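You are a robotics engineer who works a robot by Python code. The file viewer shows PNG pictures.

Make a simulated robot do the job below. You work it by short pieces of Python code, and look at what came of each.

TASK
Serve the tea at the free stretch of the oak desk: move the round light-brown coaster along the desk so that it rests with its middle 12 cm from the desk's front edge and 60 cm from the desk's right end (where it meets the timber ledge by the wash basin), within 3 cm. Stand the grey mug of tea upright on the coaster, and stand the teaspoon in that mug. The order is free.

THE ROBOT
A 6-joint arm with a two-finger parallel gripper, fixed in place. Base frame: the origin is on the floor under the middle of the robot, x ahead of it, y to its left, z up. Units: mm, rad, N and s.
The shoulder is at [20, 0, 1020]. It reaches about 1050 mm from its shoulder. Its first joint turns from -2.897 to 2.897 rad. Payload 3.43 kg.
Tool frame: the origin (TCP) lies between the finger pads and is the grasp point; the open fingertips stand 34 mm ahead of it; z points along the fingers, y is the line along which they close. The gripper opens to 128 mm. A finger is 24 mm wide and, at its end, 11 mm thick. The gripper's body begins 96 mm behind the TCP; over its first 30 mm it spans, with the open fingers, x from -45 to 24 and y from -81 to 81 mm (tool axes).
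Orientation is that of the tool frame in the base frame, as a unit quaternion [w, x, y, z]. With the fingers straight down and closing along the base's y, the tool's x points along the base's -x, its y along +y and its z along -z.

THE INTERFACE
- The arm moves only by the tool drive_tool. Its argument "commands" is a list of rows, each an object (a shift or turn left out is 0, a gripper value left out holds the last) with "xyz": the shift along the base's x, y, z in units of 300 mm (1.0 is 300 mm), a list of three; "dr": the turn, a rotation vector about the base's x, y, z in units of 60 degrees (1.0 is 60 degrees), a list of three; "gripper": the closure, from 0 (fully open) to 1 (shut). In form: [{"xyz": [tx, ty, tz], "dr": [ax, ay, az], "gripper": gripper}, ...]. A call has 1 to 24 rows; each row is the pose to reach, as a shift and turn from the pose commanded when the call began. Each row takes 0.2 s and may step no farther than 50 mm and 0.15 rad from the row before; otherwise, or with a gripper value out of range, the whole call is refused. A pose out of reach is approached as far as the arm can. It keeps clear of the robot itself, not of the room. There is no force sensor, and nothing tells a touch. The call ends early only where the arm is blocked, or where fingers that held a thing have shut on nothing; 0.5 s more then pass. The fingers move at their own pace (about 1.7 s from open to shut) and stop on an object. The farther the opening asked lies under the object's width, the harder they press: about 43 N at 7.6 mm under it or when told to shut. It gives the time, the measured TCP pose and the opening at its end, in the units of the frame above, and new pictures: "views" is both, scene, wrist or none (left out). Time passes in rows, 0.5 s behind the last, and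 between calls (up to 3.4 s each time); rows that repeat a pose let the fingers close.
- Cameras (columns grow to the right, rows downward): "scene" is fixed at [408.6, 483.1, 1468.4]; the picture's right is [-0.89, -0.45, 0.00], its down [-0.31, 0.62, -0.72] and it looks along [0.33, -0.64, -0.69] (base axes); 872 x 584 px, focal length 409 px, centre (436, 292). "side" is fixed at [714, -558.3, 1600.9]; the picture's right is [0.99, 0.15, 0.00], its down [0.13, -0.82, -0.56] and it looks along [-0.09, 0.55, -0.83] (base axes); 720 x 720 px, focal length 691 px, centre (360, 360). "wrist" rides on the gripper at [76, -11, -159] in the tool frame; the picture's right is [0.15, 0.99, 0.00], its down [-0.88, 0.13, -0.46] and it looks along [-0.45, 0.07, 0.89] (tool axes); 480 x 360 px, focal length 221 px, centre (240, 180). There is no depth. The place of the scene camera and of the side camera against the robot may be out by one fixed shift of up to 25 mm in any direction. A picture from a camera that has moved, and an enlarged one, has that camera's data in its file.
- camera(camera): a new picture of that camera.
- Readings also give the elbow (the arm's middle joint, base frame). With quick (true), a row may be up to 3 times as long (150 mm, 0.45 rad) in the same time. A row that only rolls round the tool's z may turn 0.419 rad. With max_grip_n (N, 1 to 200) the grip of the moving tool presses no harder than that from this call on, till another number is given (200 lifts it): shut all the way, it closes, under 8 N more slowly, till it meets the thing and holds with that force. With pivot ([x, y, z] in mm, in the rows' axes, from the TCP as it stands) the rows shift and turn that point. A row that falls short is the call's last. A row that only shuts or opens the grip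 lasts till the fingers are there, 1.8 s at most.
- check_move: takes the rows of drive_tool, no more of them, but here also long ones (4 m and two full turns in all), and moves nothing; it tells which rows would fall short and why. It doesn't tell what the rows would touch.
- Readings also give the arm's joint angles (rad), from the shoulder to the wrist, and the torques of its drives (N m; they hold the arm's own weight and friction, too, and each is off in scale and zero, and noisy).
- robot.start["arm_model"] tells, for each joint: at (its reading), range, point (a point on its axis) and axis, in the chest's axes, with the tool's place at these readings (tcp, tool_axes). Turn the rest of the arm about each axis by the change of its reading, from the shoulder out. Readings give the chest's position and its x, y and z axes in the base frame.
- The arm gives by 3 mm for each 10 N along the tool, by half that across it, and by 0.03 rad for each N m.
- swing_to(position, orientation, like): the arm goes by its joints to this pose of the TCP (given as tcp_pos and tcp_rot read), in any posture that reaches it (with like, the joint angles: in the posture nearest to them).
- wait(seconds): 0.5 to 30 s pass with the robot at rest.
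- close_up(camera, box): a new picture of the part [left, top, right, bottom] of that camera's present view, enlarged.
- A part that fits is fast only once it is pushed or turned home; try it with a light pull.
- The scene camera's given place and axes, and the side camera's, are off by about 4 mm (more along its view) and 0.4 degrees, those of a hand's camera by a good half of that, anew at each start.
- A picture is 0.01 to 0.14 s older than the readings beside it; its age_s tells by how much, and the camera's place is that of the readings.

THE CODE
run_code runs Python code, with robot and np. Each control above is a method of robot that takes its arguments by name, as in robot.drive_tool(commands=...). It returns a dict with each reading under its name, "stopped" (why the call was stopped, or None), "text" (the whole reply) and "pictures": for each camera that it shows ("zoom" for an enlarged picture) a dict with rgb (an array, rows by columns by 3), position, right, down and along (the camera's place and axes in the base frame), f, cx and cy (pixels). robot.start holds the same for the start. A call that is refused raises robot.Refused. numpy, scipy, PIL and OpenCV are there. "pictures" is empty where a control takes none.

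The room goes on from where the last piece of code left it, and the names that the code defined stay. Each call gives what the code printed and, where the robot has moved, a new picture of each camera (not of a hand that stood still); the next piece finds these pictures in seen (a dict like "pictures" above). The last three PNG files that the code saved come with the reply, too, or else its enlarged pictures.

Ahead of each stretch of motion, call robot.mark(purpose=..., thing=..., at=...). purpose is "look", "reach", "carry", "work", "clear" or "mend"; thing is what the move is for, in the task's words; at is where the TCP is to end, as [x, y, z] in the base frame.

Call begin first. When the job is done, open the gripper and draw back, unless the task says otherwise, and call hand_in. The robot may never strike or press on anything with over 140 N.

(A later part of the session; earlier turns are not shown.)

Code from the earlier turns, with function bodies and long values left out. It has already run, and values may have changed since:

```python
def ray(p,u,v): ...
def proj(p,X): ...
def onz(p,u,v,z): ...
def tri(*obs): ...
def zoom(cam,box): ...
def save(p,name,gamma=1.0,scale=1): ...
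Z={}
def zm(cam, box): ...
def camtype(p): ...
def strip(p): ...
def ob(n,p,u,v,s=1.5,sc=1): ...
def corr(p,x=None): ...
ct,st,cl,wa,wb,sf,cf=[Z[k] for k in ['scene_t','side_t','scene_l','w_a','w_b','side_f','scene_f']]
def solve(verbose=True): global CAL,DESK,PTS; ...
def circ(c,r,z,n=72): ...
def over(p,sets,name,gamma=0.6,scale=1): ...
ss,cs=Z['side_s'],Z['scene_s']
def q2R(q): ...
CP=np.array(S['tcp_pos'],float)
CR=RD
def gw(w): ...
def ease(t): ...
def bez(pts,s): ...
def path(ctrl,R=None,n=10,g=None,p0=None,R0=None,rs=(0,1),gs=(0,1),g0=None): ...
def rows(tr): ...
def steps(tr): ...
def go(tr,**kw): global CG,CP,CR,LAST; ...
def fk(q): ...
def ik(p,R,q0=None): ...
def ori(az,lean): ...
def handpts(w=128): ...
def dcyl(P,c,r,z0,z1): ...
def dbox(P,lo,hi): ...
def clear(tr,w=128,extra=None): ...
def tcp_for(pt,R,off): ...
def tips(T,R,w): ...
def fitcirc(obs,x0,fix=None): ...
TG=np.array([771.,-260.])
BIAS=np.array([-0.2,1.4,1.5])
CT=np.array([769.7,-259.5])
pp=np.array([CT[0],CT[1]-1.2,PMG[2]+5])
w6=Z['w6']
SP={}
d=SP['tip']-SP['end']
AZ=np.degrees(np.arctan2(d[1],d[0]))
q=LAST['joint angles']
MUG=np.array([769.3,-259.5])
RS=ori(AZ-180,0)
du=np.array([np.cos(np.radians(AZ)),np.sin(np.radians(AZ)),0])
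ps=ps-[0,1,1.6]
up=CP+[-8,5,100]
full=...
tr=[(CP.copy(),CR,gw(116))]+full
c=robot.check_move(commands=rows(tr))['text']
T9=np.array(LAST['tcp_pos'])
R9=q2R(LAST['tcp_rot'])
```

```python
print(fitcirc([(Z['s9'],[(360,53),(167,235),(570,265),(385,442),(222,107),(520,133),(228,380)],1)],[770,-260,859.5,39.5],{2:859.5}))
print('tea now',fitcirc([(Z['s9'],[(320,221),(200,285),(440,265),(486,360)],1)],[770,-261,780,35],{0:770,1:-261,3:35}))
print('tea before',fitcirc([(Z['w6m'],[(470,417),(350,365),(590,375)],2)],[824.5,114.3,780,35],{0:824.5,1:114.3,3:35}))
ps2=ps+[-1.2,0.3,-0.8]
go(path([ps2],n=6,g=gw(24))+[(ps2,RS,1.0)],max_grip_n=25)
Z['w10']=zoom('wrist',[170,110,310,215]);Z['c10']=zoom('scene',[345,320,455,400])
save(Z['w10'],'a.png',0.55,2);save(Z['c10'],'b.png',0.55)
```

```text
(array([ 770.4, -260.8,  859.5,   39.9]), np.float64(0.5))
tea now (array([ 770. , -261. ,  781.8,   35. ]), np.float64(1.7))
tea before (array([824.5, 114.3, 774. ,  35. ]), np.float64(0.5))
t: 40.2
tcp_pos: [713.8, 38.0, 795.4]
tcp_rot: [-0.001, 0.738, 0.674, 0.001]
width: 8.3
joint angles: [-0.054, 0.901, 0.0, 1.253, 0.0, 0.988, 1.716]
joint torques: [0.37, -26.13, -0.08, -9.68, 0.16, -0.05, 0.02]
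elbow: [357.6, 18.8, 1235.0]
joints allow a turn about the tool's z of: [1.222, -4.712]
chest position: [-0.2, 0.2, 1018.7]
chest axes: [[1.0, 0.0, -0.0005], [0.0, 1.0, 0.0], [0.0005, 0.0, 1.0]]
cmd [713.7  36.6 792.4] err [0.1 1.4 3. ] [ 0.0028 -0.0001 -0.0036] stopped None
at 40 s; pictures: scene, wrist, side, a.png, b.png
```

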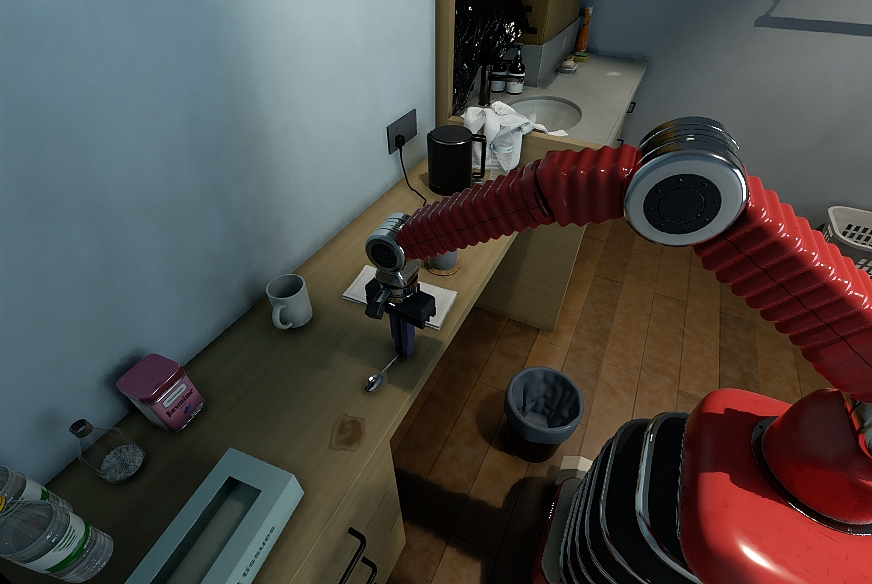

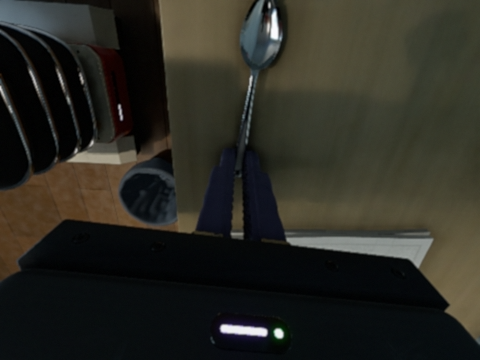

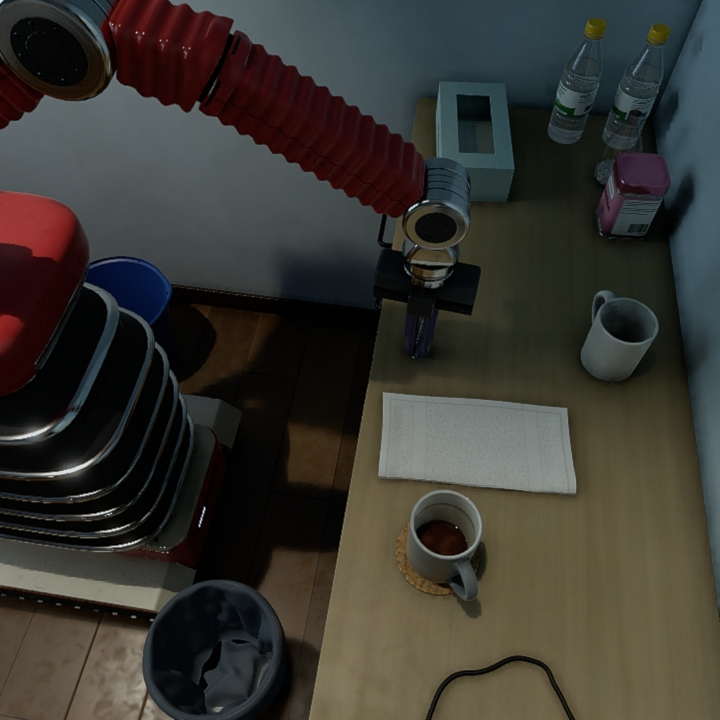

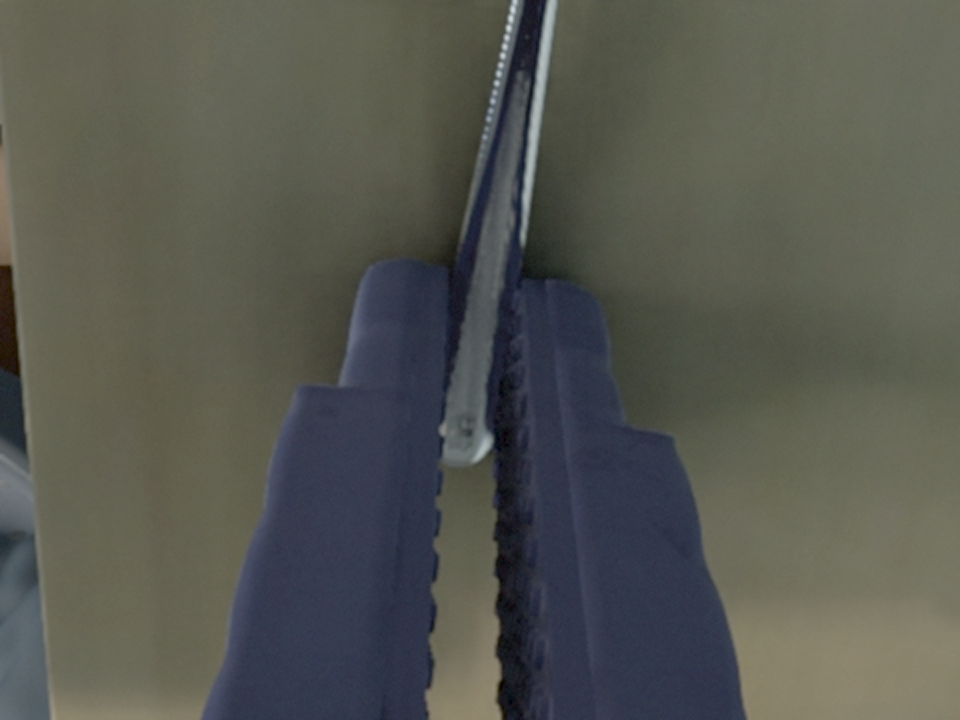

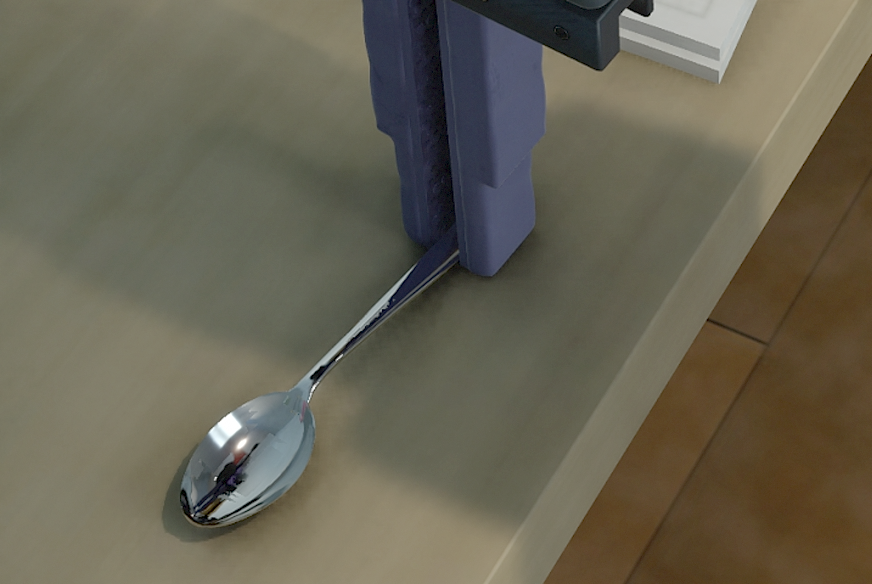

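```python
MUG=np.array([770.2,-260.5])
T10=np.array(LAST['tcp_pos']);R10=q2R(LAST['tcp_rot'])
SPT={n:R10.inv().apply(v+[-1.2,0,0]-T10) for n,v in SP.items()};print(SPT)
RP=ori(AZ-180+10,66)
hdir=np.array([np.cos(np.radians(AZ-170)),np.sin(np.radians(AZ-170)),0])
tipT=np.array([*MUG,773.])-17*hdir
pe=tipT-RP.apply(SPT['tip']);print(pe)
robot.mark(purpose='carry',thing='teaspoon',at=pe.tolist())
go(path([CP+[0,0,30],CP+[4,-10,55]],ori(AZ-180,5),n=6,rs=(.4,1)))
Z['w11']=zoom('wrist',[110,0,390,210]);Z['c11']=zoom('scene',[335,305,455,400])
save(Z['w11'],'a.png',0.55,2);save(Z['c11'],'b.png',0.55)
```

```text
{'end': array([-17.8428,  -0.0084,  34.1003]), 'neck': array([75.6931, -0.4322, 24.9181]), 'tip': array([122.0711,  -0.5126,  26.8464])}
[ 771.4211 -268.5495  895.4369]
t: 41.8
tcp_pos: [717.7, 28.0, 848.3]
tcp_rot: [0.027, 0.738, 0.673, -0.031]
width: 8.2
joint angles: [-0.07, 0.852, 0.0, 1.201, -0.093, 1.105, 1.773]
joint torques: [0.53, -26.58, -0.16, -11.01, -0.05, 0.04, 0.02]
elbow: [342.5, 23.4, 1252.1]
joints allow a turn about the tool's z of: [1.222, -4.712]
chest position: [-0.2, 0.2, 1018.7]
chest axes: [[1.0, 0.0, -0.0005], [0.0, 1.0, 0.0], [0.0005, 0.0, 1.0]]
cmd [717.7  26.6 847.4] err [0.  1.4 0.9] [ 0.0052  0.0014 -0.0052] stopped None
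at 42 s; pictures: scene, wrist, side, a.png, b.png
```

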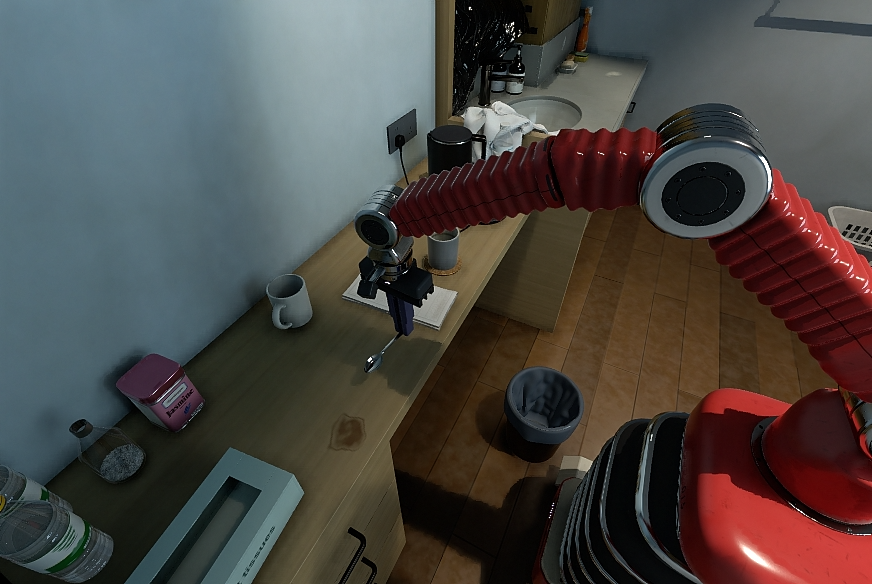

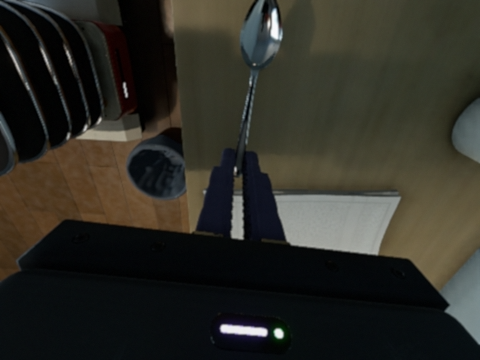

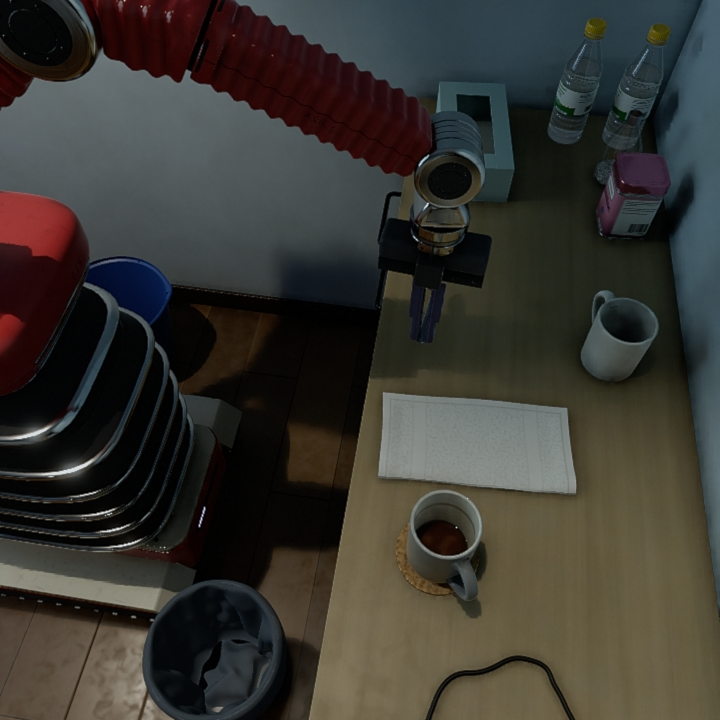

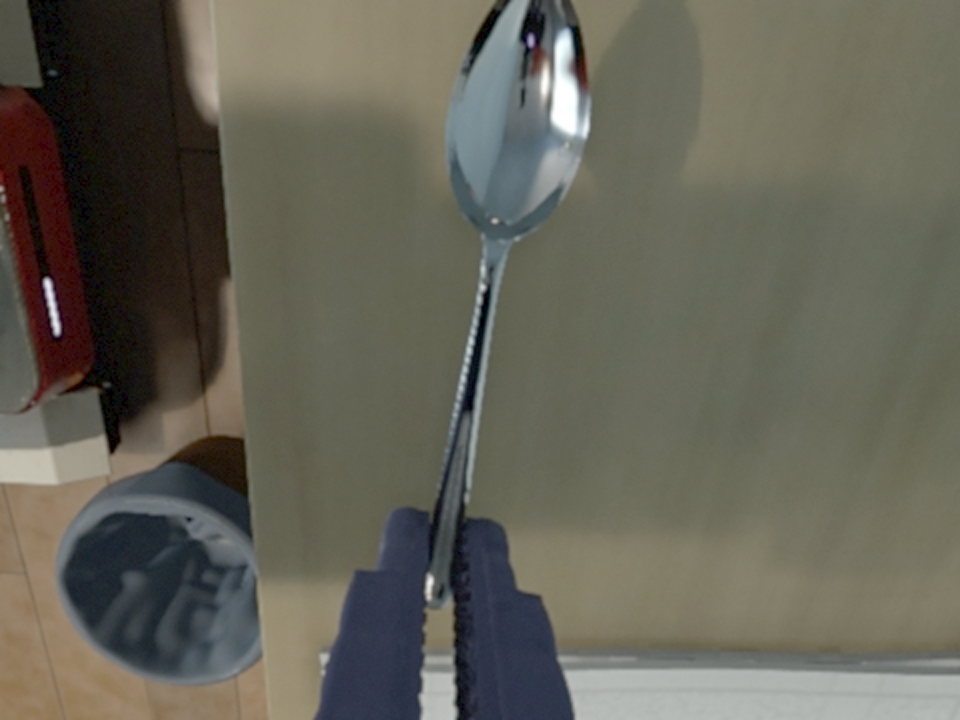

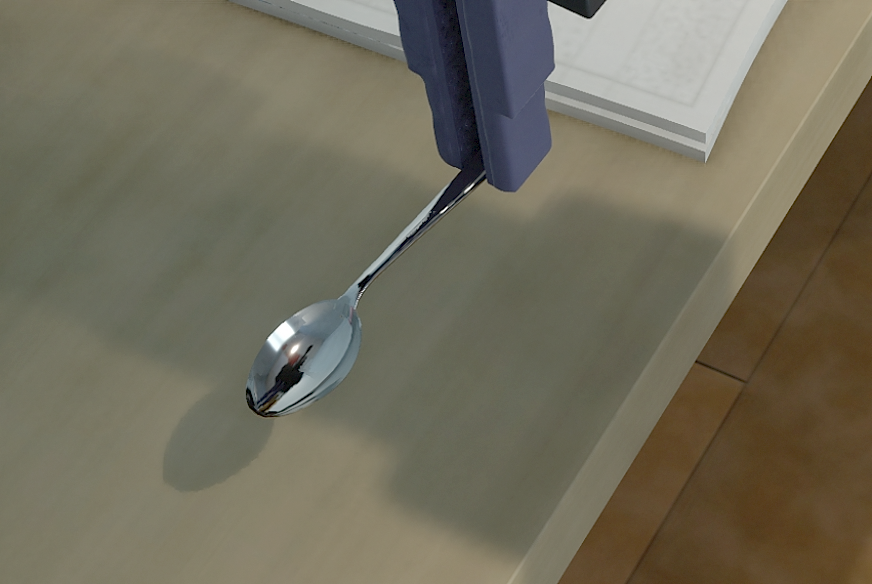

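```python
T11=np.array(LAST['tcp_pos']);R11=q2R(LAST['tcp_rot'])
X,e=tri((corr(Z['w11']),496/2,246/2),(corr(Z['c11']),351,298));print('neck',R11.inv().apply(X-T11),e)
ex=np.array([SPT['end']*(1-s)+SPT['neck']*s for s in np.linspace(0,1,12)]+[SPT['tip'],[98,15,26],[98,-15,26],[100,0,35]])
phv=np.array([*MUG,882.])-6*hdir-RP.apply(SPT['tip'])-BIAS
tr=path([CP+[5,-20,90],phv+[-20,130,25],phv],RP,n=18,rs=(.05,.95))
c=robot.check_move(commands=rows(tr+[(pe,RP,1)]))['text'];cl_=clear(tr,9,ex);print(steps(tr),c,cl_)
q=LAST['joint angles']
for p,R,g in tr[2::3]+[(pe,RP,1)]:
    q,e=ik(p,R,q);print(q.round(2),fk(q)[2][5].round(0))
if 'every' in c and cl_['mug']>15 and cl_['desk']>25:
    go(tr)
    T12=np.array(LAST['tcp_pos']);R12=q2R(LAST['tcp_rot'])
    Z['s12']=zoom('side',[360,420,560,620]);Z['c12']=zoom('scene',[370,175,520,285])
    sets=[T12+R12.apply(ex),circ(MUG,39.7,859.5)]
    over(Z['s12'],sets,'a.png',0.7);over(Z['c12'],sets,'b.png',0.7)
```

```text
neck [76.2786 -1.7348 19.543 ] [1.3, 1.3]
(np.float64(31.173872990949896), 0.09926174239131162) every row is in reach {'mug': np.float64(24.5), 'white': np.float64(146.4), 'tissue': np.float64(212.4), 'desk': np.float64(47.4)}
[-0.07  0.84  0.    1.17 -0.15  1.15  1.78] [ 721.   51. 1122.]
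[-0.08  0.82  0.    1.09 -0.35  1.27  1.81] [ 728.   57. 1164.]
[-0.06  0.84  0.    1.02 -0.64  1.35  1.81] [ 737.   45. 1180.]
[-0.02  0.88  0.    1.01 -0.94  1.34  1.82] [ 745.   11. 1158.]
[ 0.04  0.93  0.    1.02 -1.17  1.3   1.86] [ 750.  -30. 1120.]
[ 0.07  0.95  0.    1.   -1.23  1.28  1.87] [ 753.  -52. 1105.]
[ 0.06  1.08  0.    1.04 -1.27  1.24  2.04] [751. -40. 997.]
t: 45.7
tcp_pos: [772.1, -279.5, 1004.9]
tcp_rot: [0.401, 0.567, 0.619, -0.368]
width: 8.2
joint angles: [0.07, 0.946, 0.0, 1.007, -1.225, 1.283, 1.868]
joint torques: [-0.09, -29.41, 0.1, -10.02, -1.25, 0.38, 0.06]
elbow: [366.1, -23.7, 1219.3]
joints allow a turn about the tool's z of: [1.047, -4.887]
chest position: [-0.2, 0.2, 1018.7]
chest axes: [[1.0, 0.0, -0.0005], [0.0, 1.0, 0.0], [0.0005, 0.0, 1.0]]
cmd [ 772.6 -280.9 1002.9] err [-0.5  1.4  2. ] [ 0.0014  0.001  -0.0005] stopped None
at 46 s; pictures: scene, wrist, side, a.png, b.png
```

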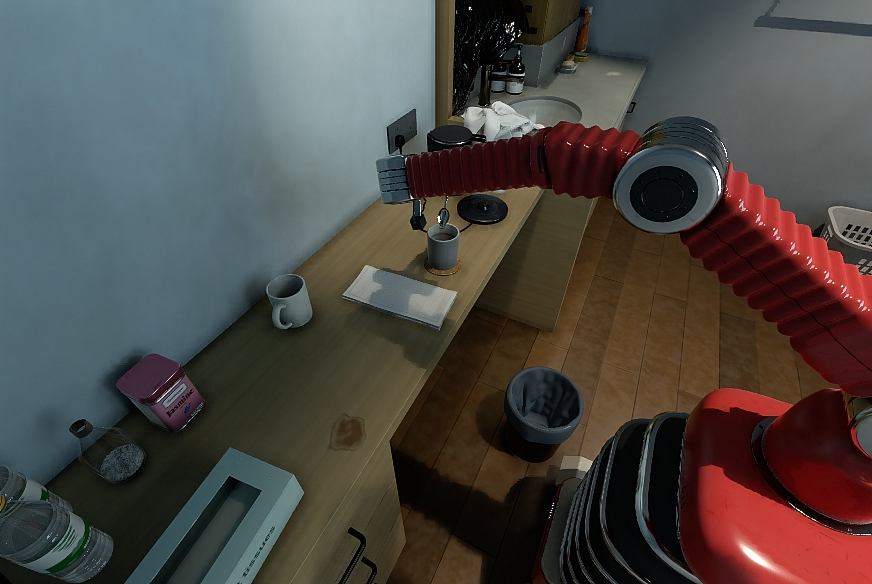

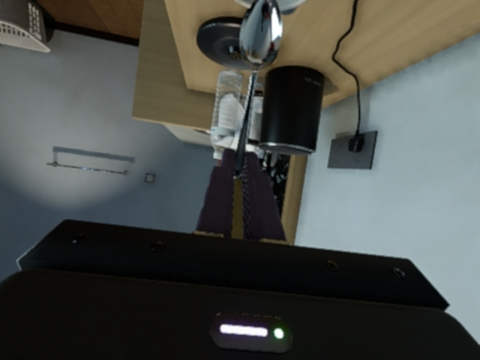

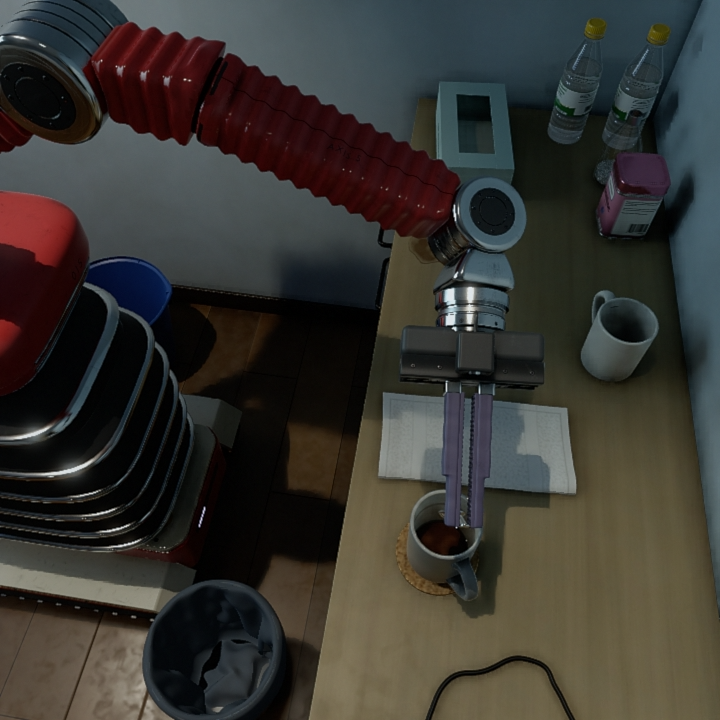

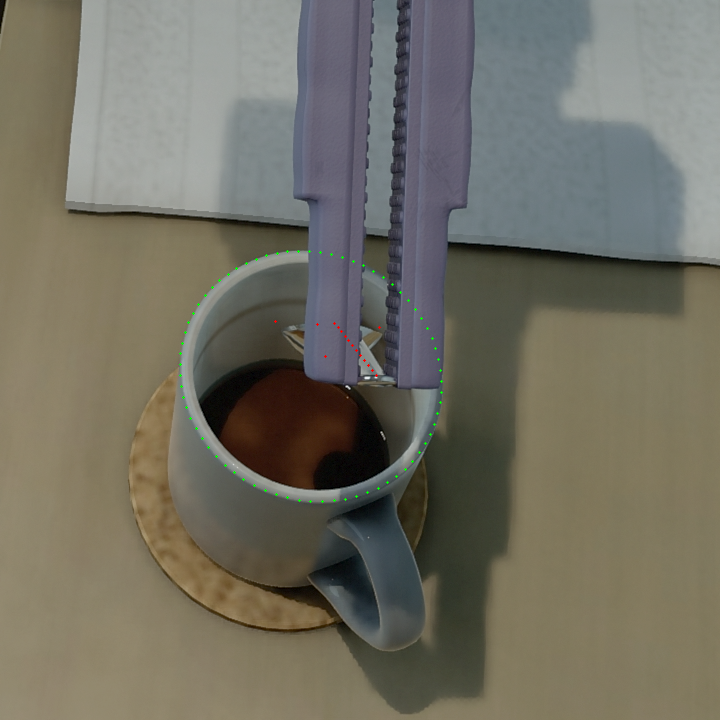

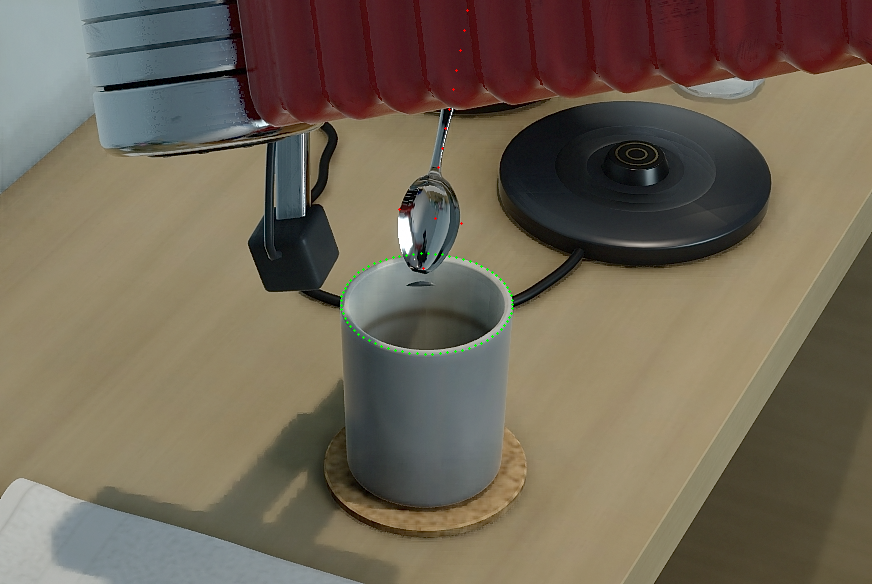

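```python
Z['w12']=zoom('wrist',[150,50,330,185])
tipT=np.array([*MUG,773.5])-15*hdir
pe=tipT-RP.apply(SPT['tip'])
W=pe+RP.apply(ex);print(np.c_[(W[:,:2]-MUG)@hdir[:2],W[:,2]].round(1).T)
pe=pe-np.array([0.3,1.4,2.0])
tr=path([CP+[0,6,-50],pe],n=11)
c=robot.check_move(commands=rows(tr))['text'];print(c,clear(tr,9),clear(tr,30))
hr=np.interp(859.5,W[:12,2][::-1],((W[:12,:2]-MUG)@hdir[:2])[::-1]);print('handle r at rim',hr)
if 'every' in c and hr<31 and clear(tr,30)['mug']>5:
    go(tr)
    Z['w13']=zoom('wrist',[150,50,330,185]);Z['s13']=zoom('side',[370,460,530,620])
    save(np.hstack([Z['w12']['rgb'],Z['w13']['rgb']]),'a.png',0.6);save(Z['s13'],'b.png',0.7)
```

```text
[[ 48.5  44.3  40.1  35.9  31.7  27.4  23.2  19.   14.8  10.5   6.3   2.1 -15.   -6.   -6.    1.4]
 [898.4 890.9 883.5 876.1 868.7 861.2 853.8 846.4 838.9 831.5 824.1 816.7 773.5 795.8 795.8 790.3]]
every row is in reach {'mug': np.float64(13.1), 'white': np.float64(175.3), 'tissue': np.float64(451.3), 'desk': np.float64(103.0)} {'mug': np.float64(13.2), 'white': np.float64(175.3), 'tissue': np.float64(451.3), 'desk': np.float64(103.0)}
handle r at rim 26.449280045230893
t: 48.2
tcp_pos: [771.8, -270.4, 895.4]
tcp_rot: [0.402, 0.567, 0.618, -0.368]
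width: 8.2
joint angles: [0.058, 1.07, 0.0, 1.051, -1.274, 1.241, 2.042]
joint torques: [0.77, -27.56, 0.08, -9.04, -0.49, 0.27, -0.01]
elbow: [387.0, -20.0, 1177.0]
joints allow a turn about the tool's z of: [0.873, -5.061]
chest position: [-0.2, 0.2, 1018.7]
chest axes: [[1.0, 0.0, -0.0005], [0.0, 1.0, 0.0], [0.0005, 0.0, 1.0]]
cmd [ 771.3 -271.9  893.9] err [0.5 1.5 1.5] [-0.0005 -0.0011 -0.0009] stopped None
at 48 s; pictures: scene, wrist, side, a.png, b.png
```

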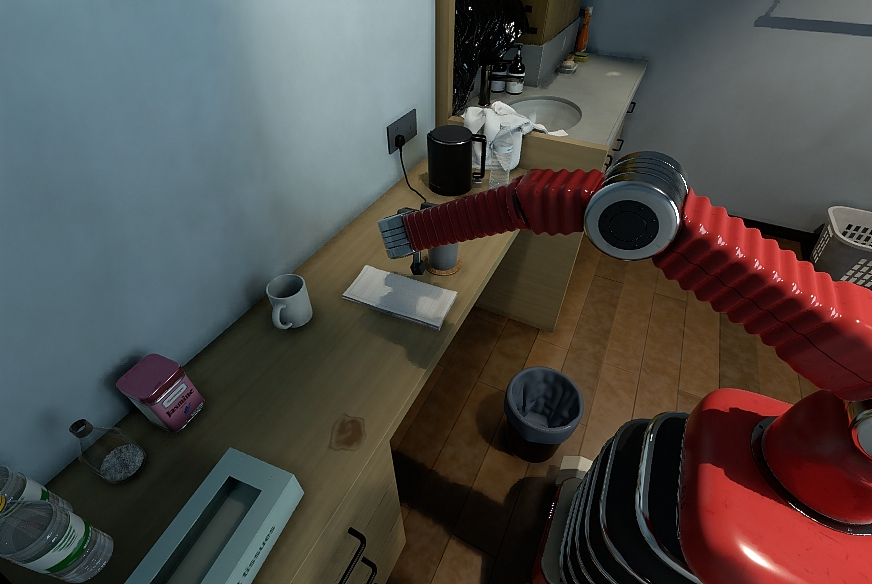

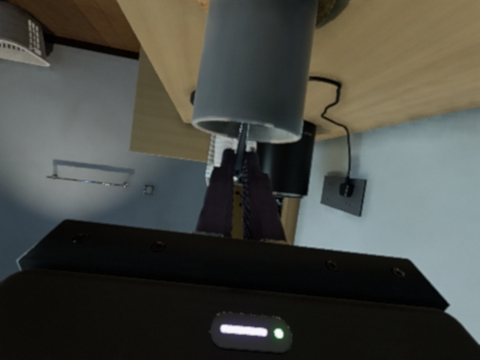

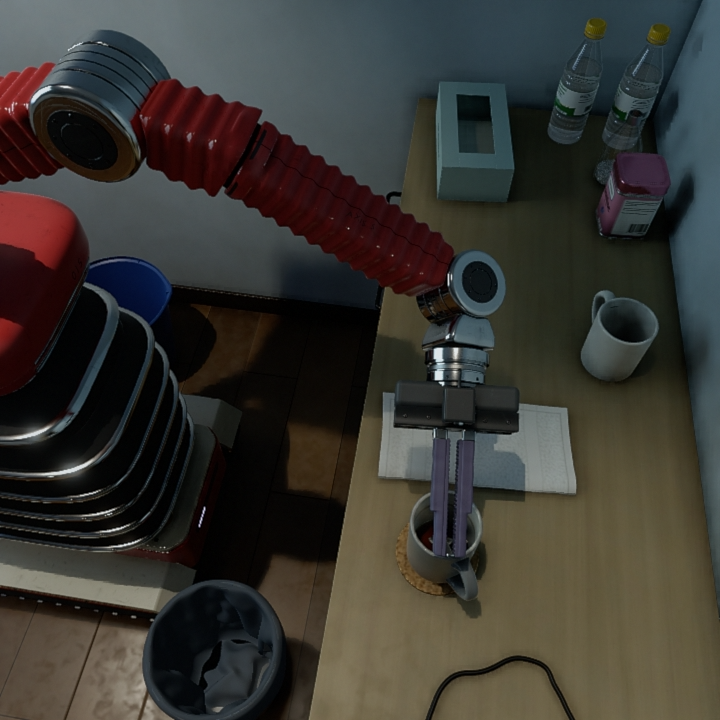

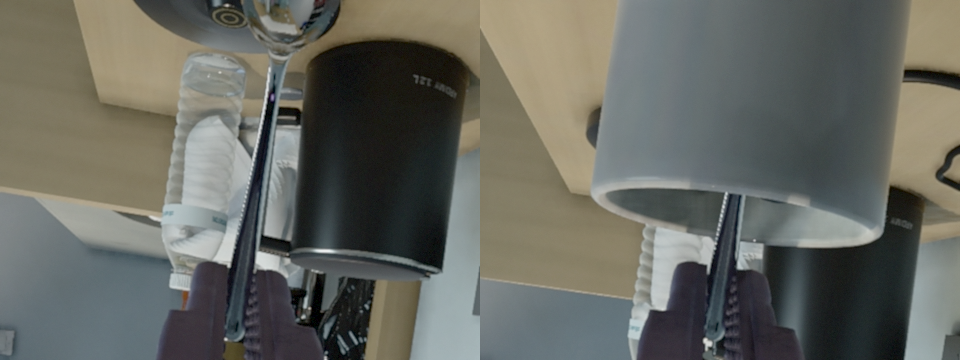

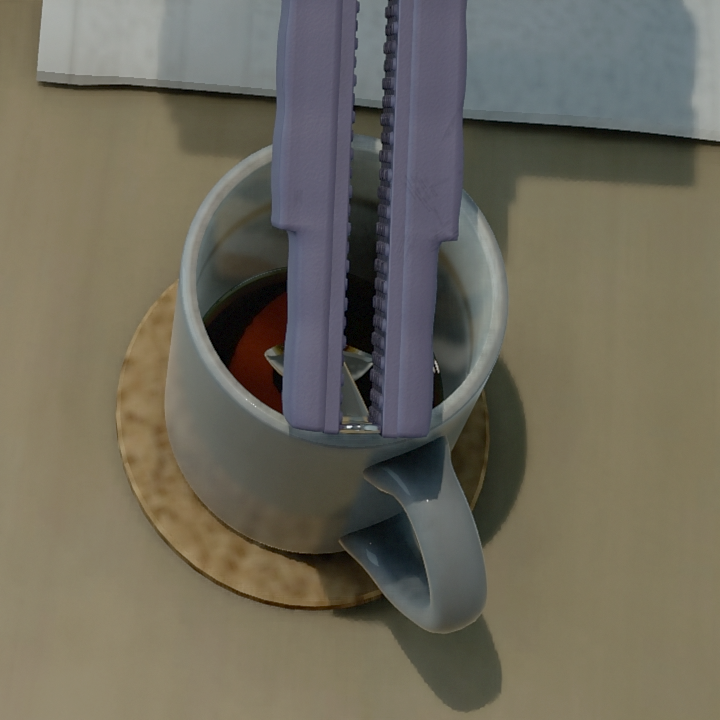

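```python
p=CP+4*hdir+[0,0,-1.5]
away=p+RP.apply([0,0,-130])+[-50,0,70]
robot.mark(purpose='clear',thing='teaspoon',at=away.tolist())
tr=[(p,RP,1.0),(p,RP,gw(36))]+path([p+RP.apply([0,0,-55])+[0,0,10],away],n=10,p0=p,g0=gw(36),g=0.0,gs=(.35,1))
c=robot.check_move(commands=rows(tr))['text'];print(c,clear(tr,36),clear(tr[5:],128))
if 'every' in c:
    go(tr)
    Z['s14']=zoom('side',[360,470,520,630]);Z['c14']=zoom('scene',[385,200,505,285]);Z['w14']=zoom('wrist',[160,0,400,180])
    over(Z['s14'],[circ(TG,50,765.5),circ(MUG,39.7,859.5)],'a.png',0.7);save(Z['c14'],'b.png',0.7);save(Z['w14'],'c.png',0.7,2)
```

```text
every row is in reach {'mug': np.float64(13.3), 'white': np.float64(173.9), 'tissue': np.float64(368.8), 'desk': np.float64(101.5)} {'mug': np.float64(54.1), 'white': np.float64(180.7), 'tissue': np.float64(368.8), 'desk': np.float64(141.6)}
t: 51.4
tcp_pos: [711.5, -155.6, 1017.0]
tcp_rot: [0.402, 0.565, 0.62, -0.365]
width: 127.6
joint angles: [-0.108, 0.757, 0.0, 1.321, -1.189, 1.384, 2.046]
joint torques: [0.58, -25.83, -0.06, -9.77, -0.92, 0.57, -0.03]
elbow: [321.4, 35.5, 1280.2]
joints allow a turn about the tool's z of: [0.873, -5.061]
chest position: [-0.2, 0.2, 1018.7]
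chest axes: [[1.0, 0.0, -0.0005], [0.0, 1.0, 0.0], [0.0005, 0.0, 1.0]]
cmd [ 711.3 -157.6 1015.3] err [0.2 2.  1.7] [ 0.0031 -0.0014  0.0063] stopped None
at 51 s; pictures: scene, wrist, side, a.png, b.png, c.png
```

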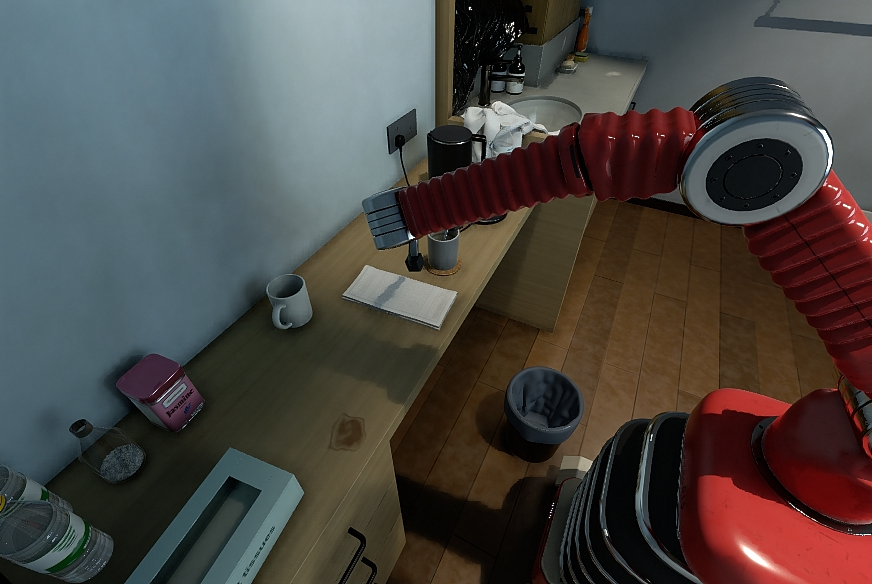

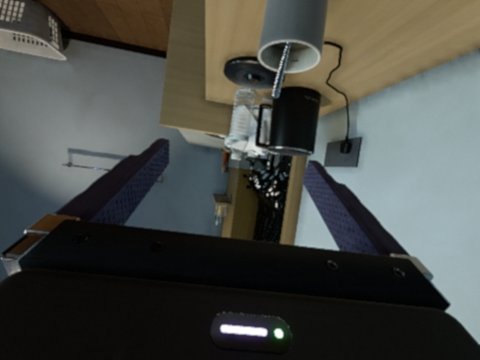

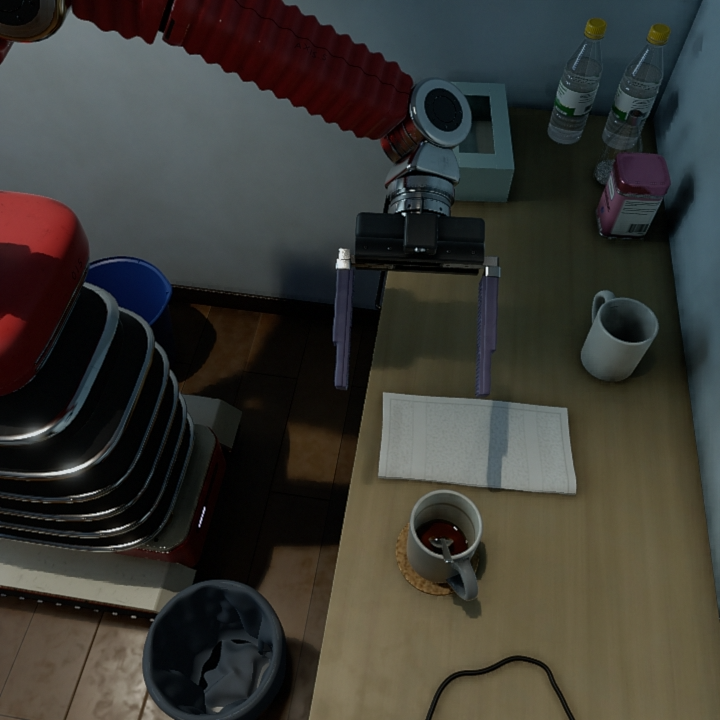

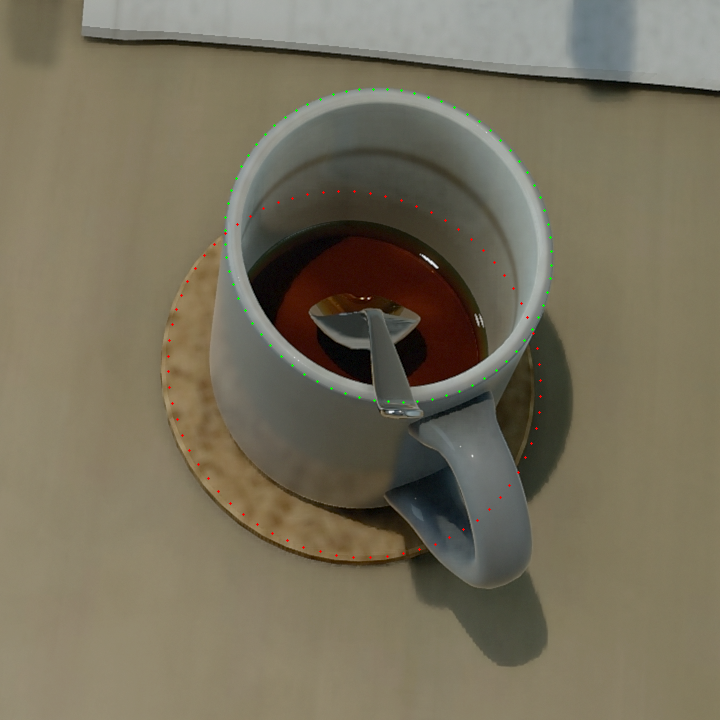

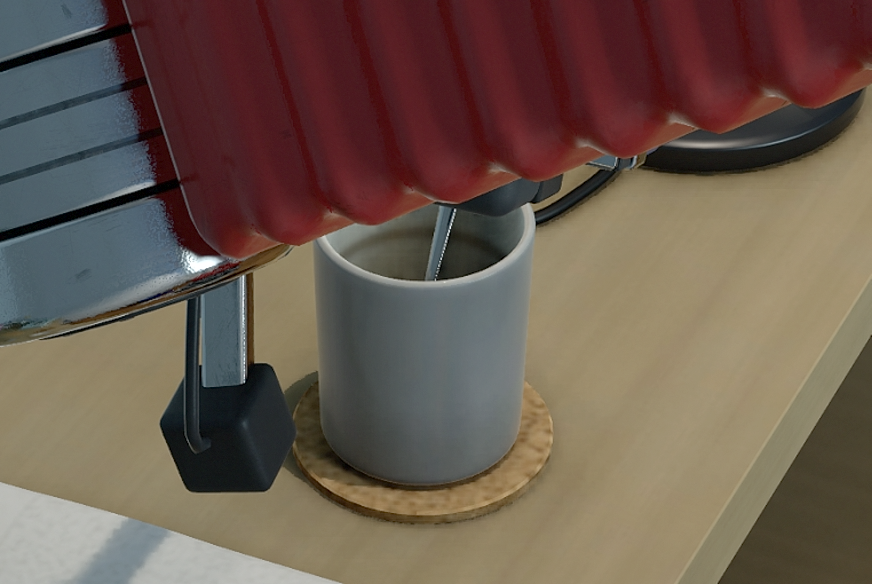

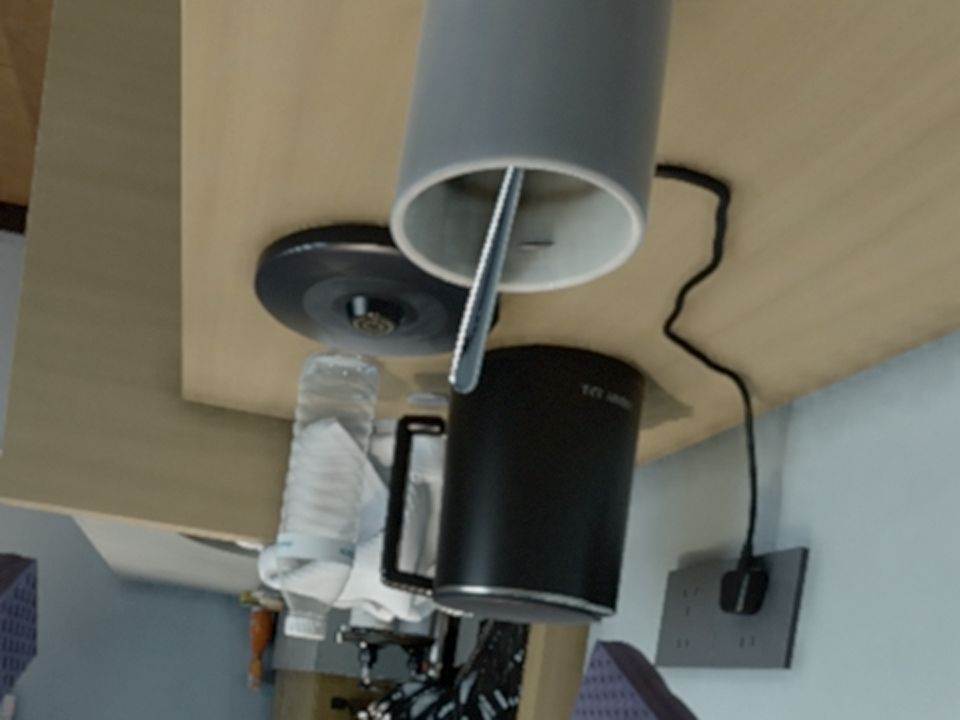

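```python
cor,e=tri((corr(Z['w14']),184/2,399/2),(corr(cf),162,299));print('corner',cor,e,onz(corr(Z['w14']),92,199.5,760.5))
c,e=fitcirc([(Z['s14'],[(162,375),(219,239),(215,495),(370,559),(534,400)],1)],[770,-260,765.5,50],{2:765.5});print(c,e)
print('from front',c[0]-651,'from right end',c[1]+860)
```

```text
corner [ 649.185  -859.3165  760.0318] [1.2, 1.2] [ 648.4909 -854.5253  760.5   ]
[ 769.4 -261.   765.5   49.8] 0.2
from front 118.39999999999998 from right end 599.0
at 51 s; pictures: none, as the robot has not moved
```

Request:
hand_in()

```text
Handed in.
```

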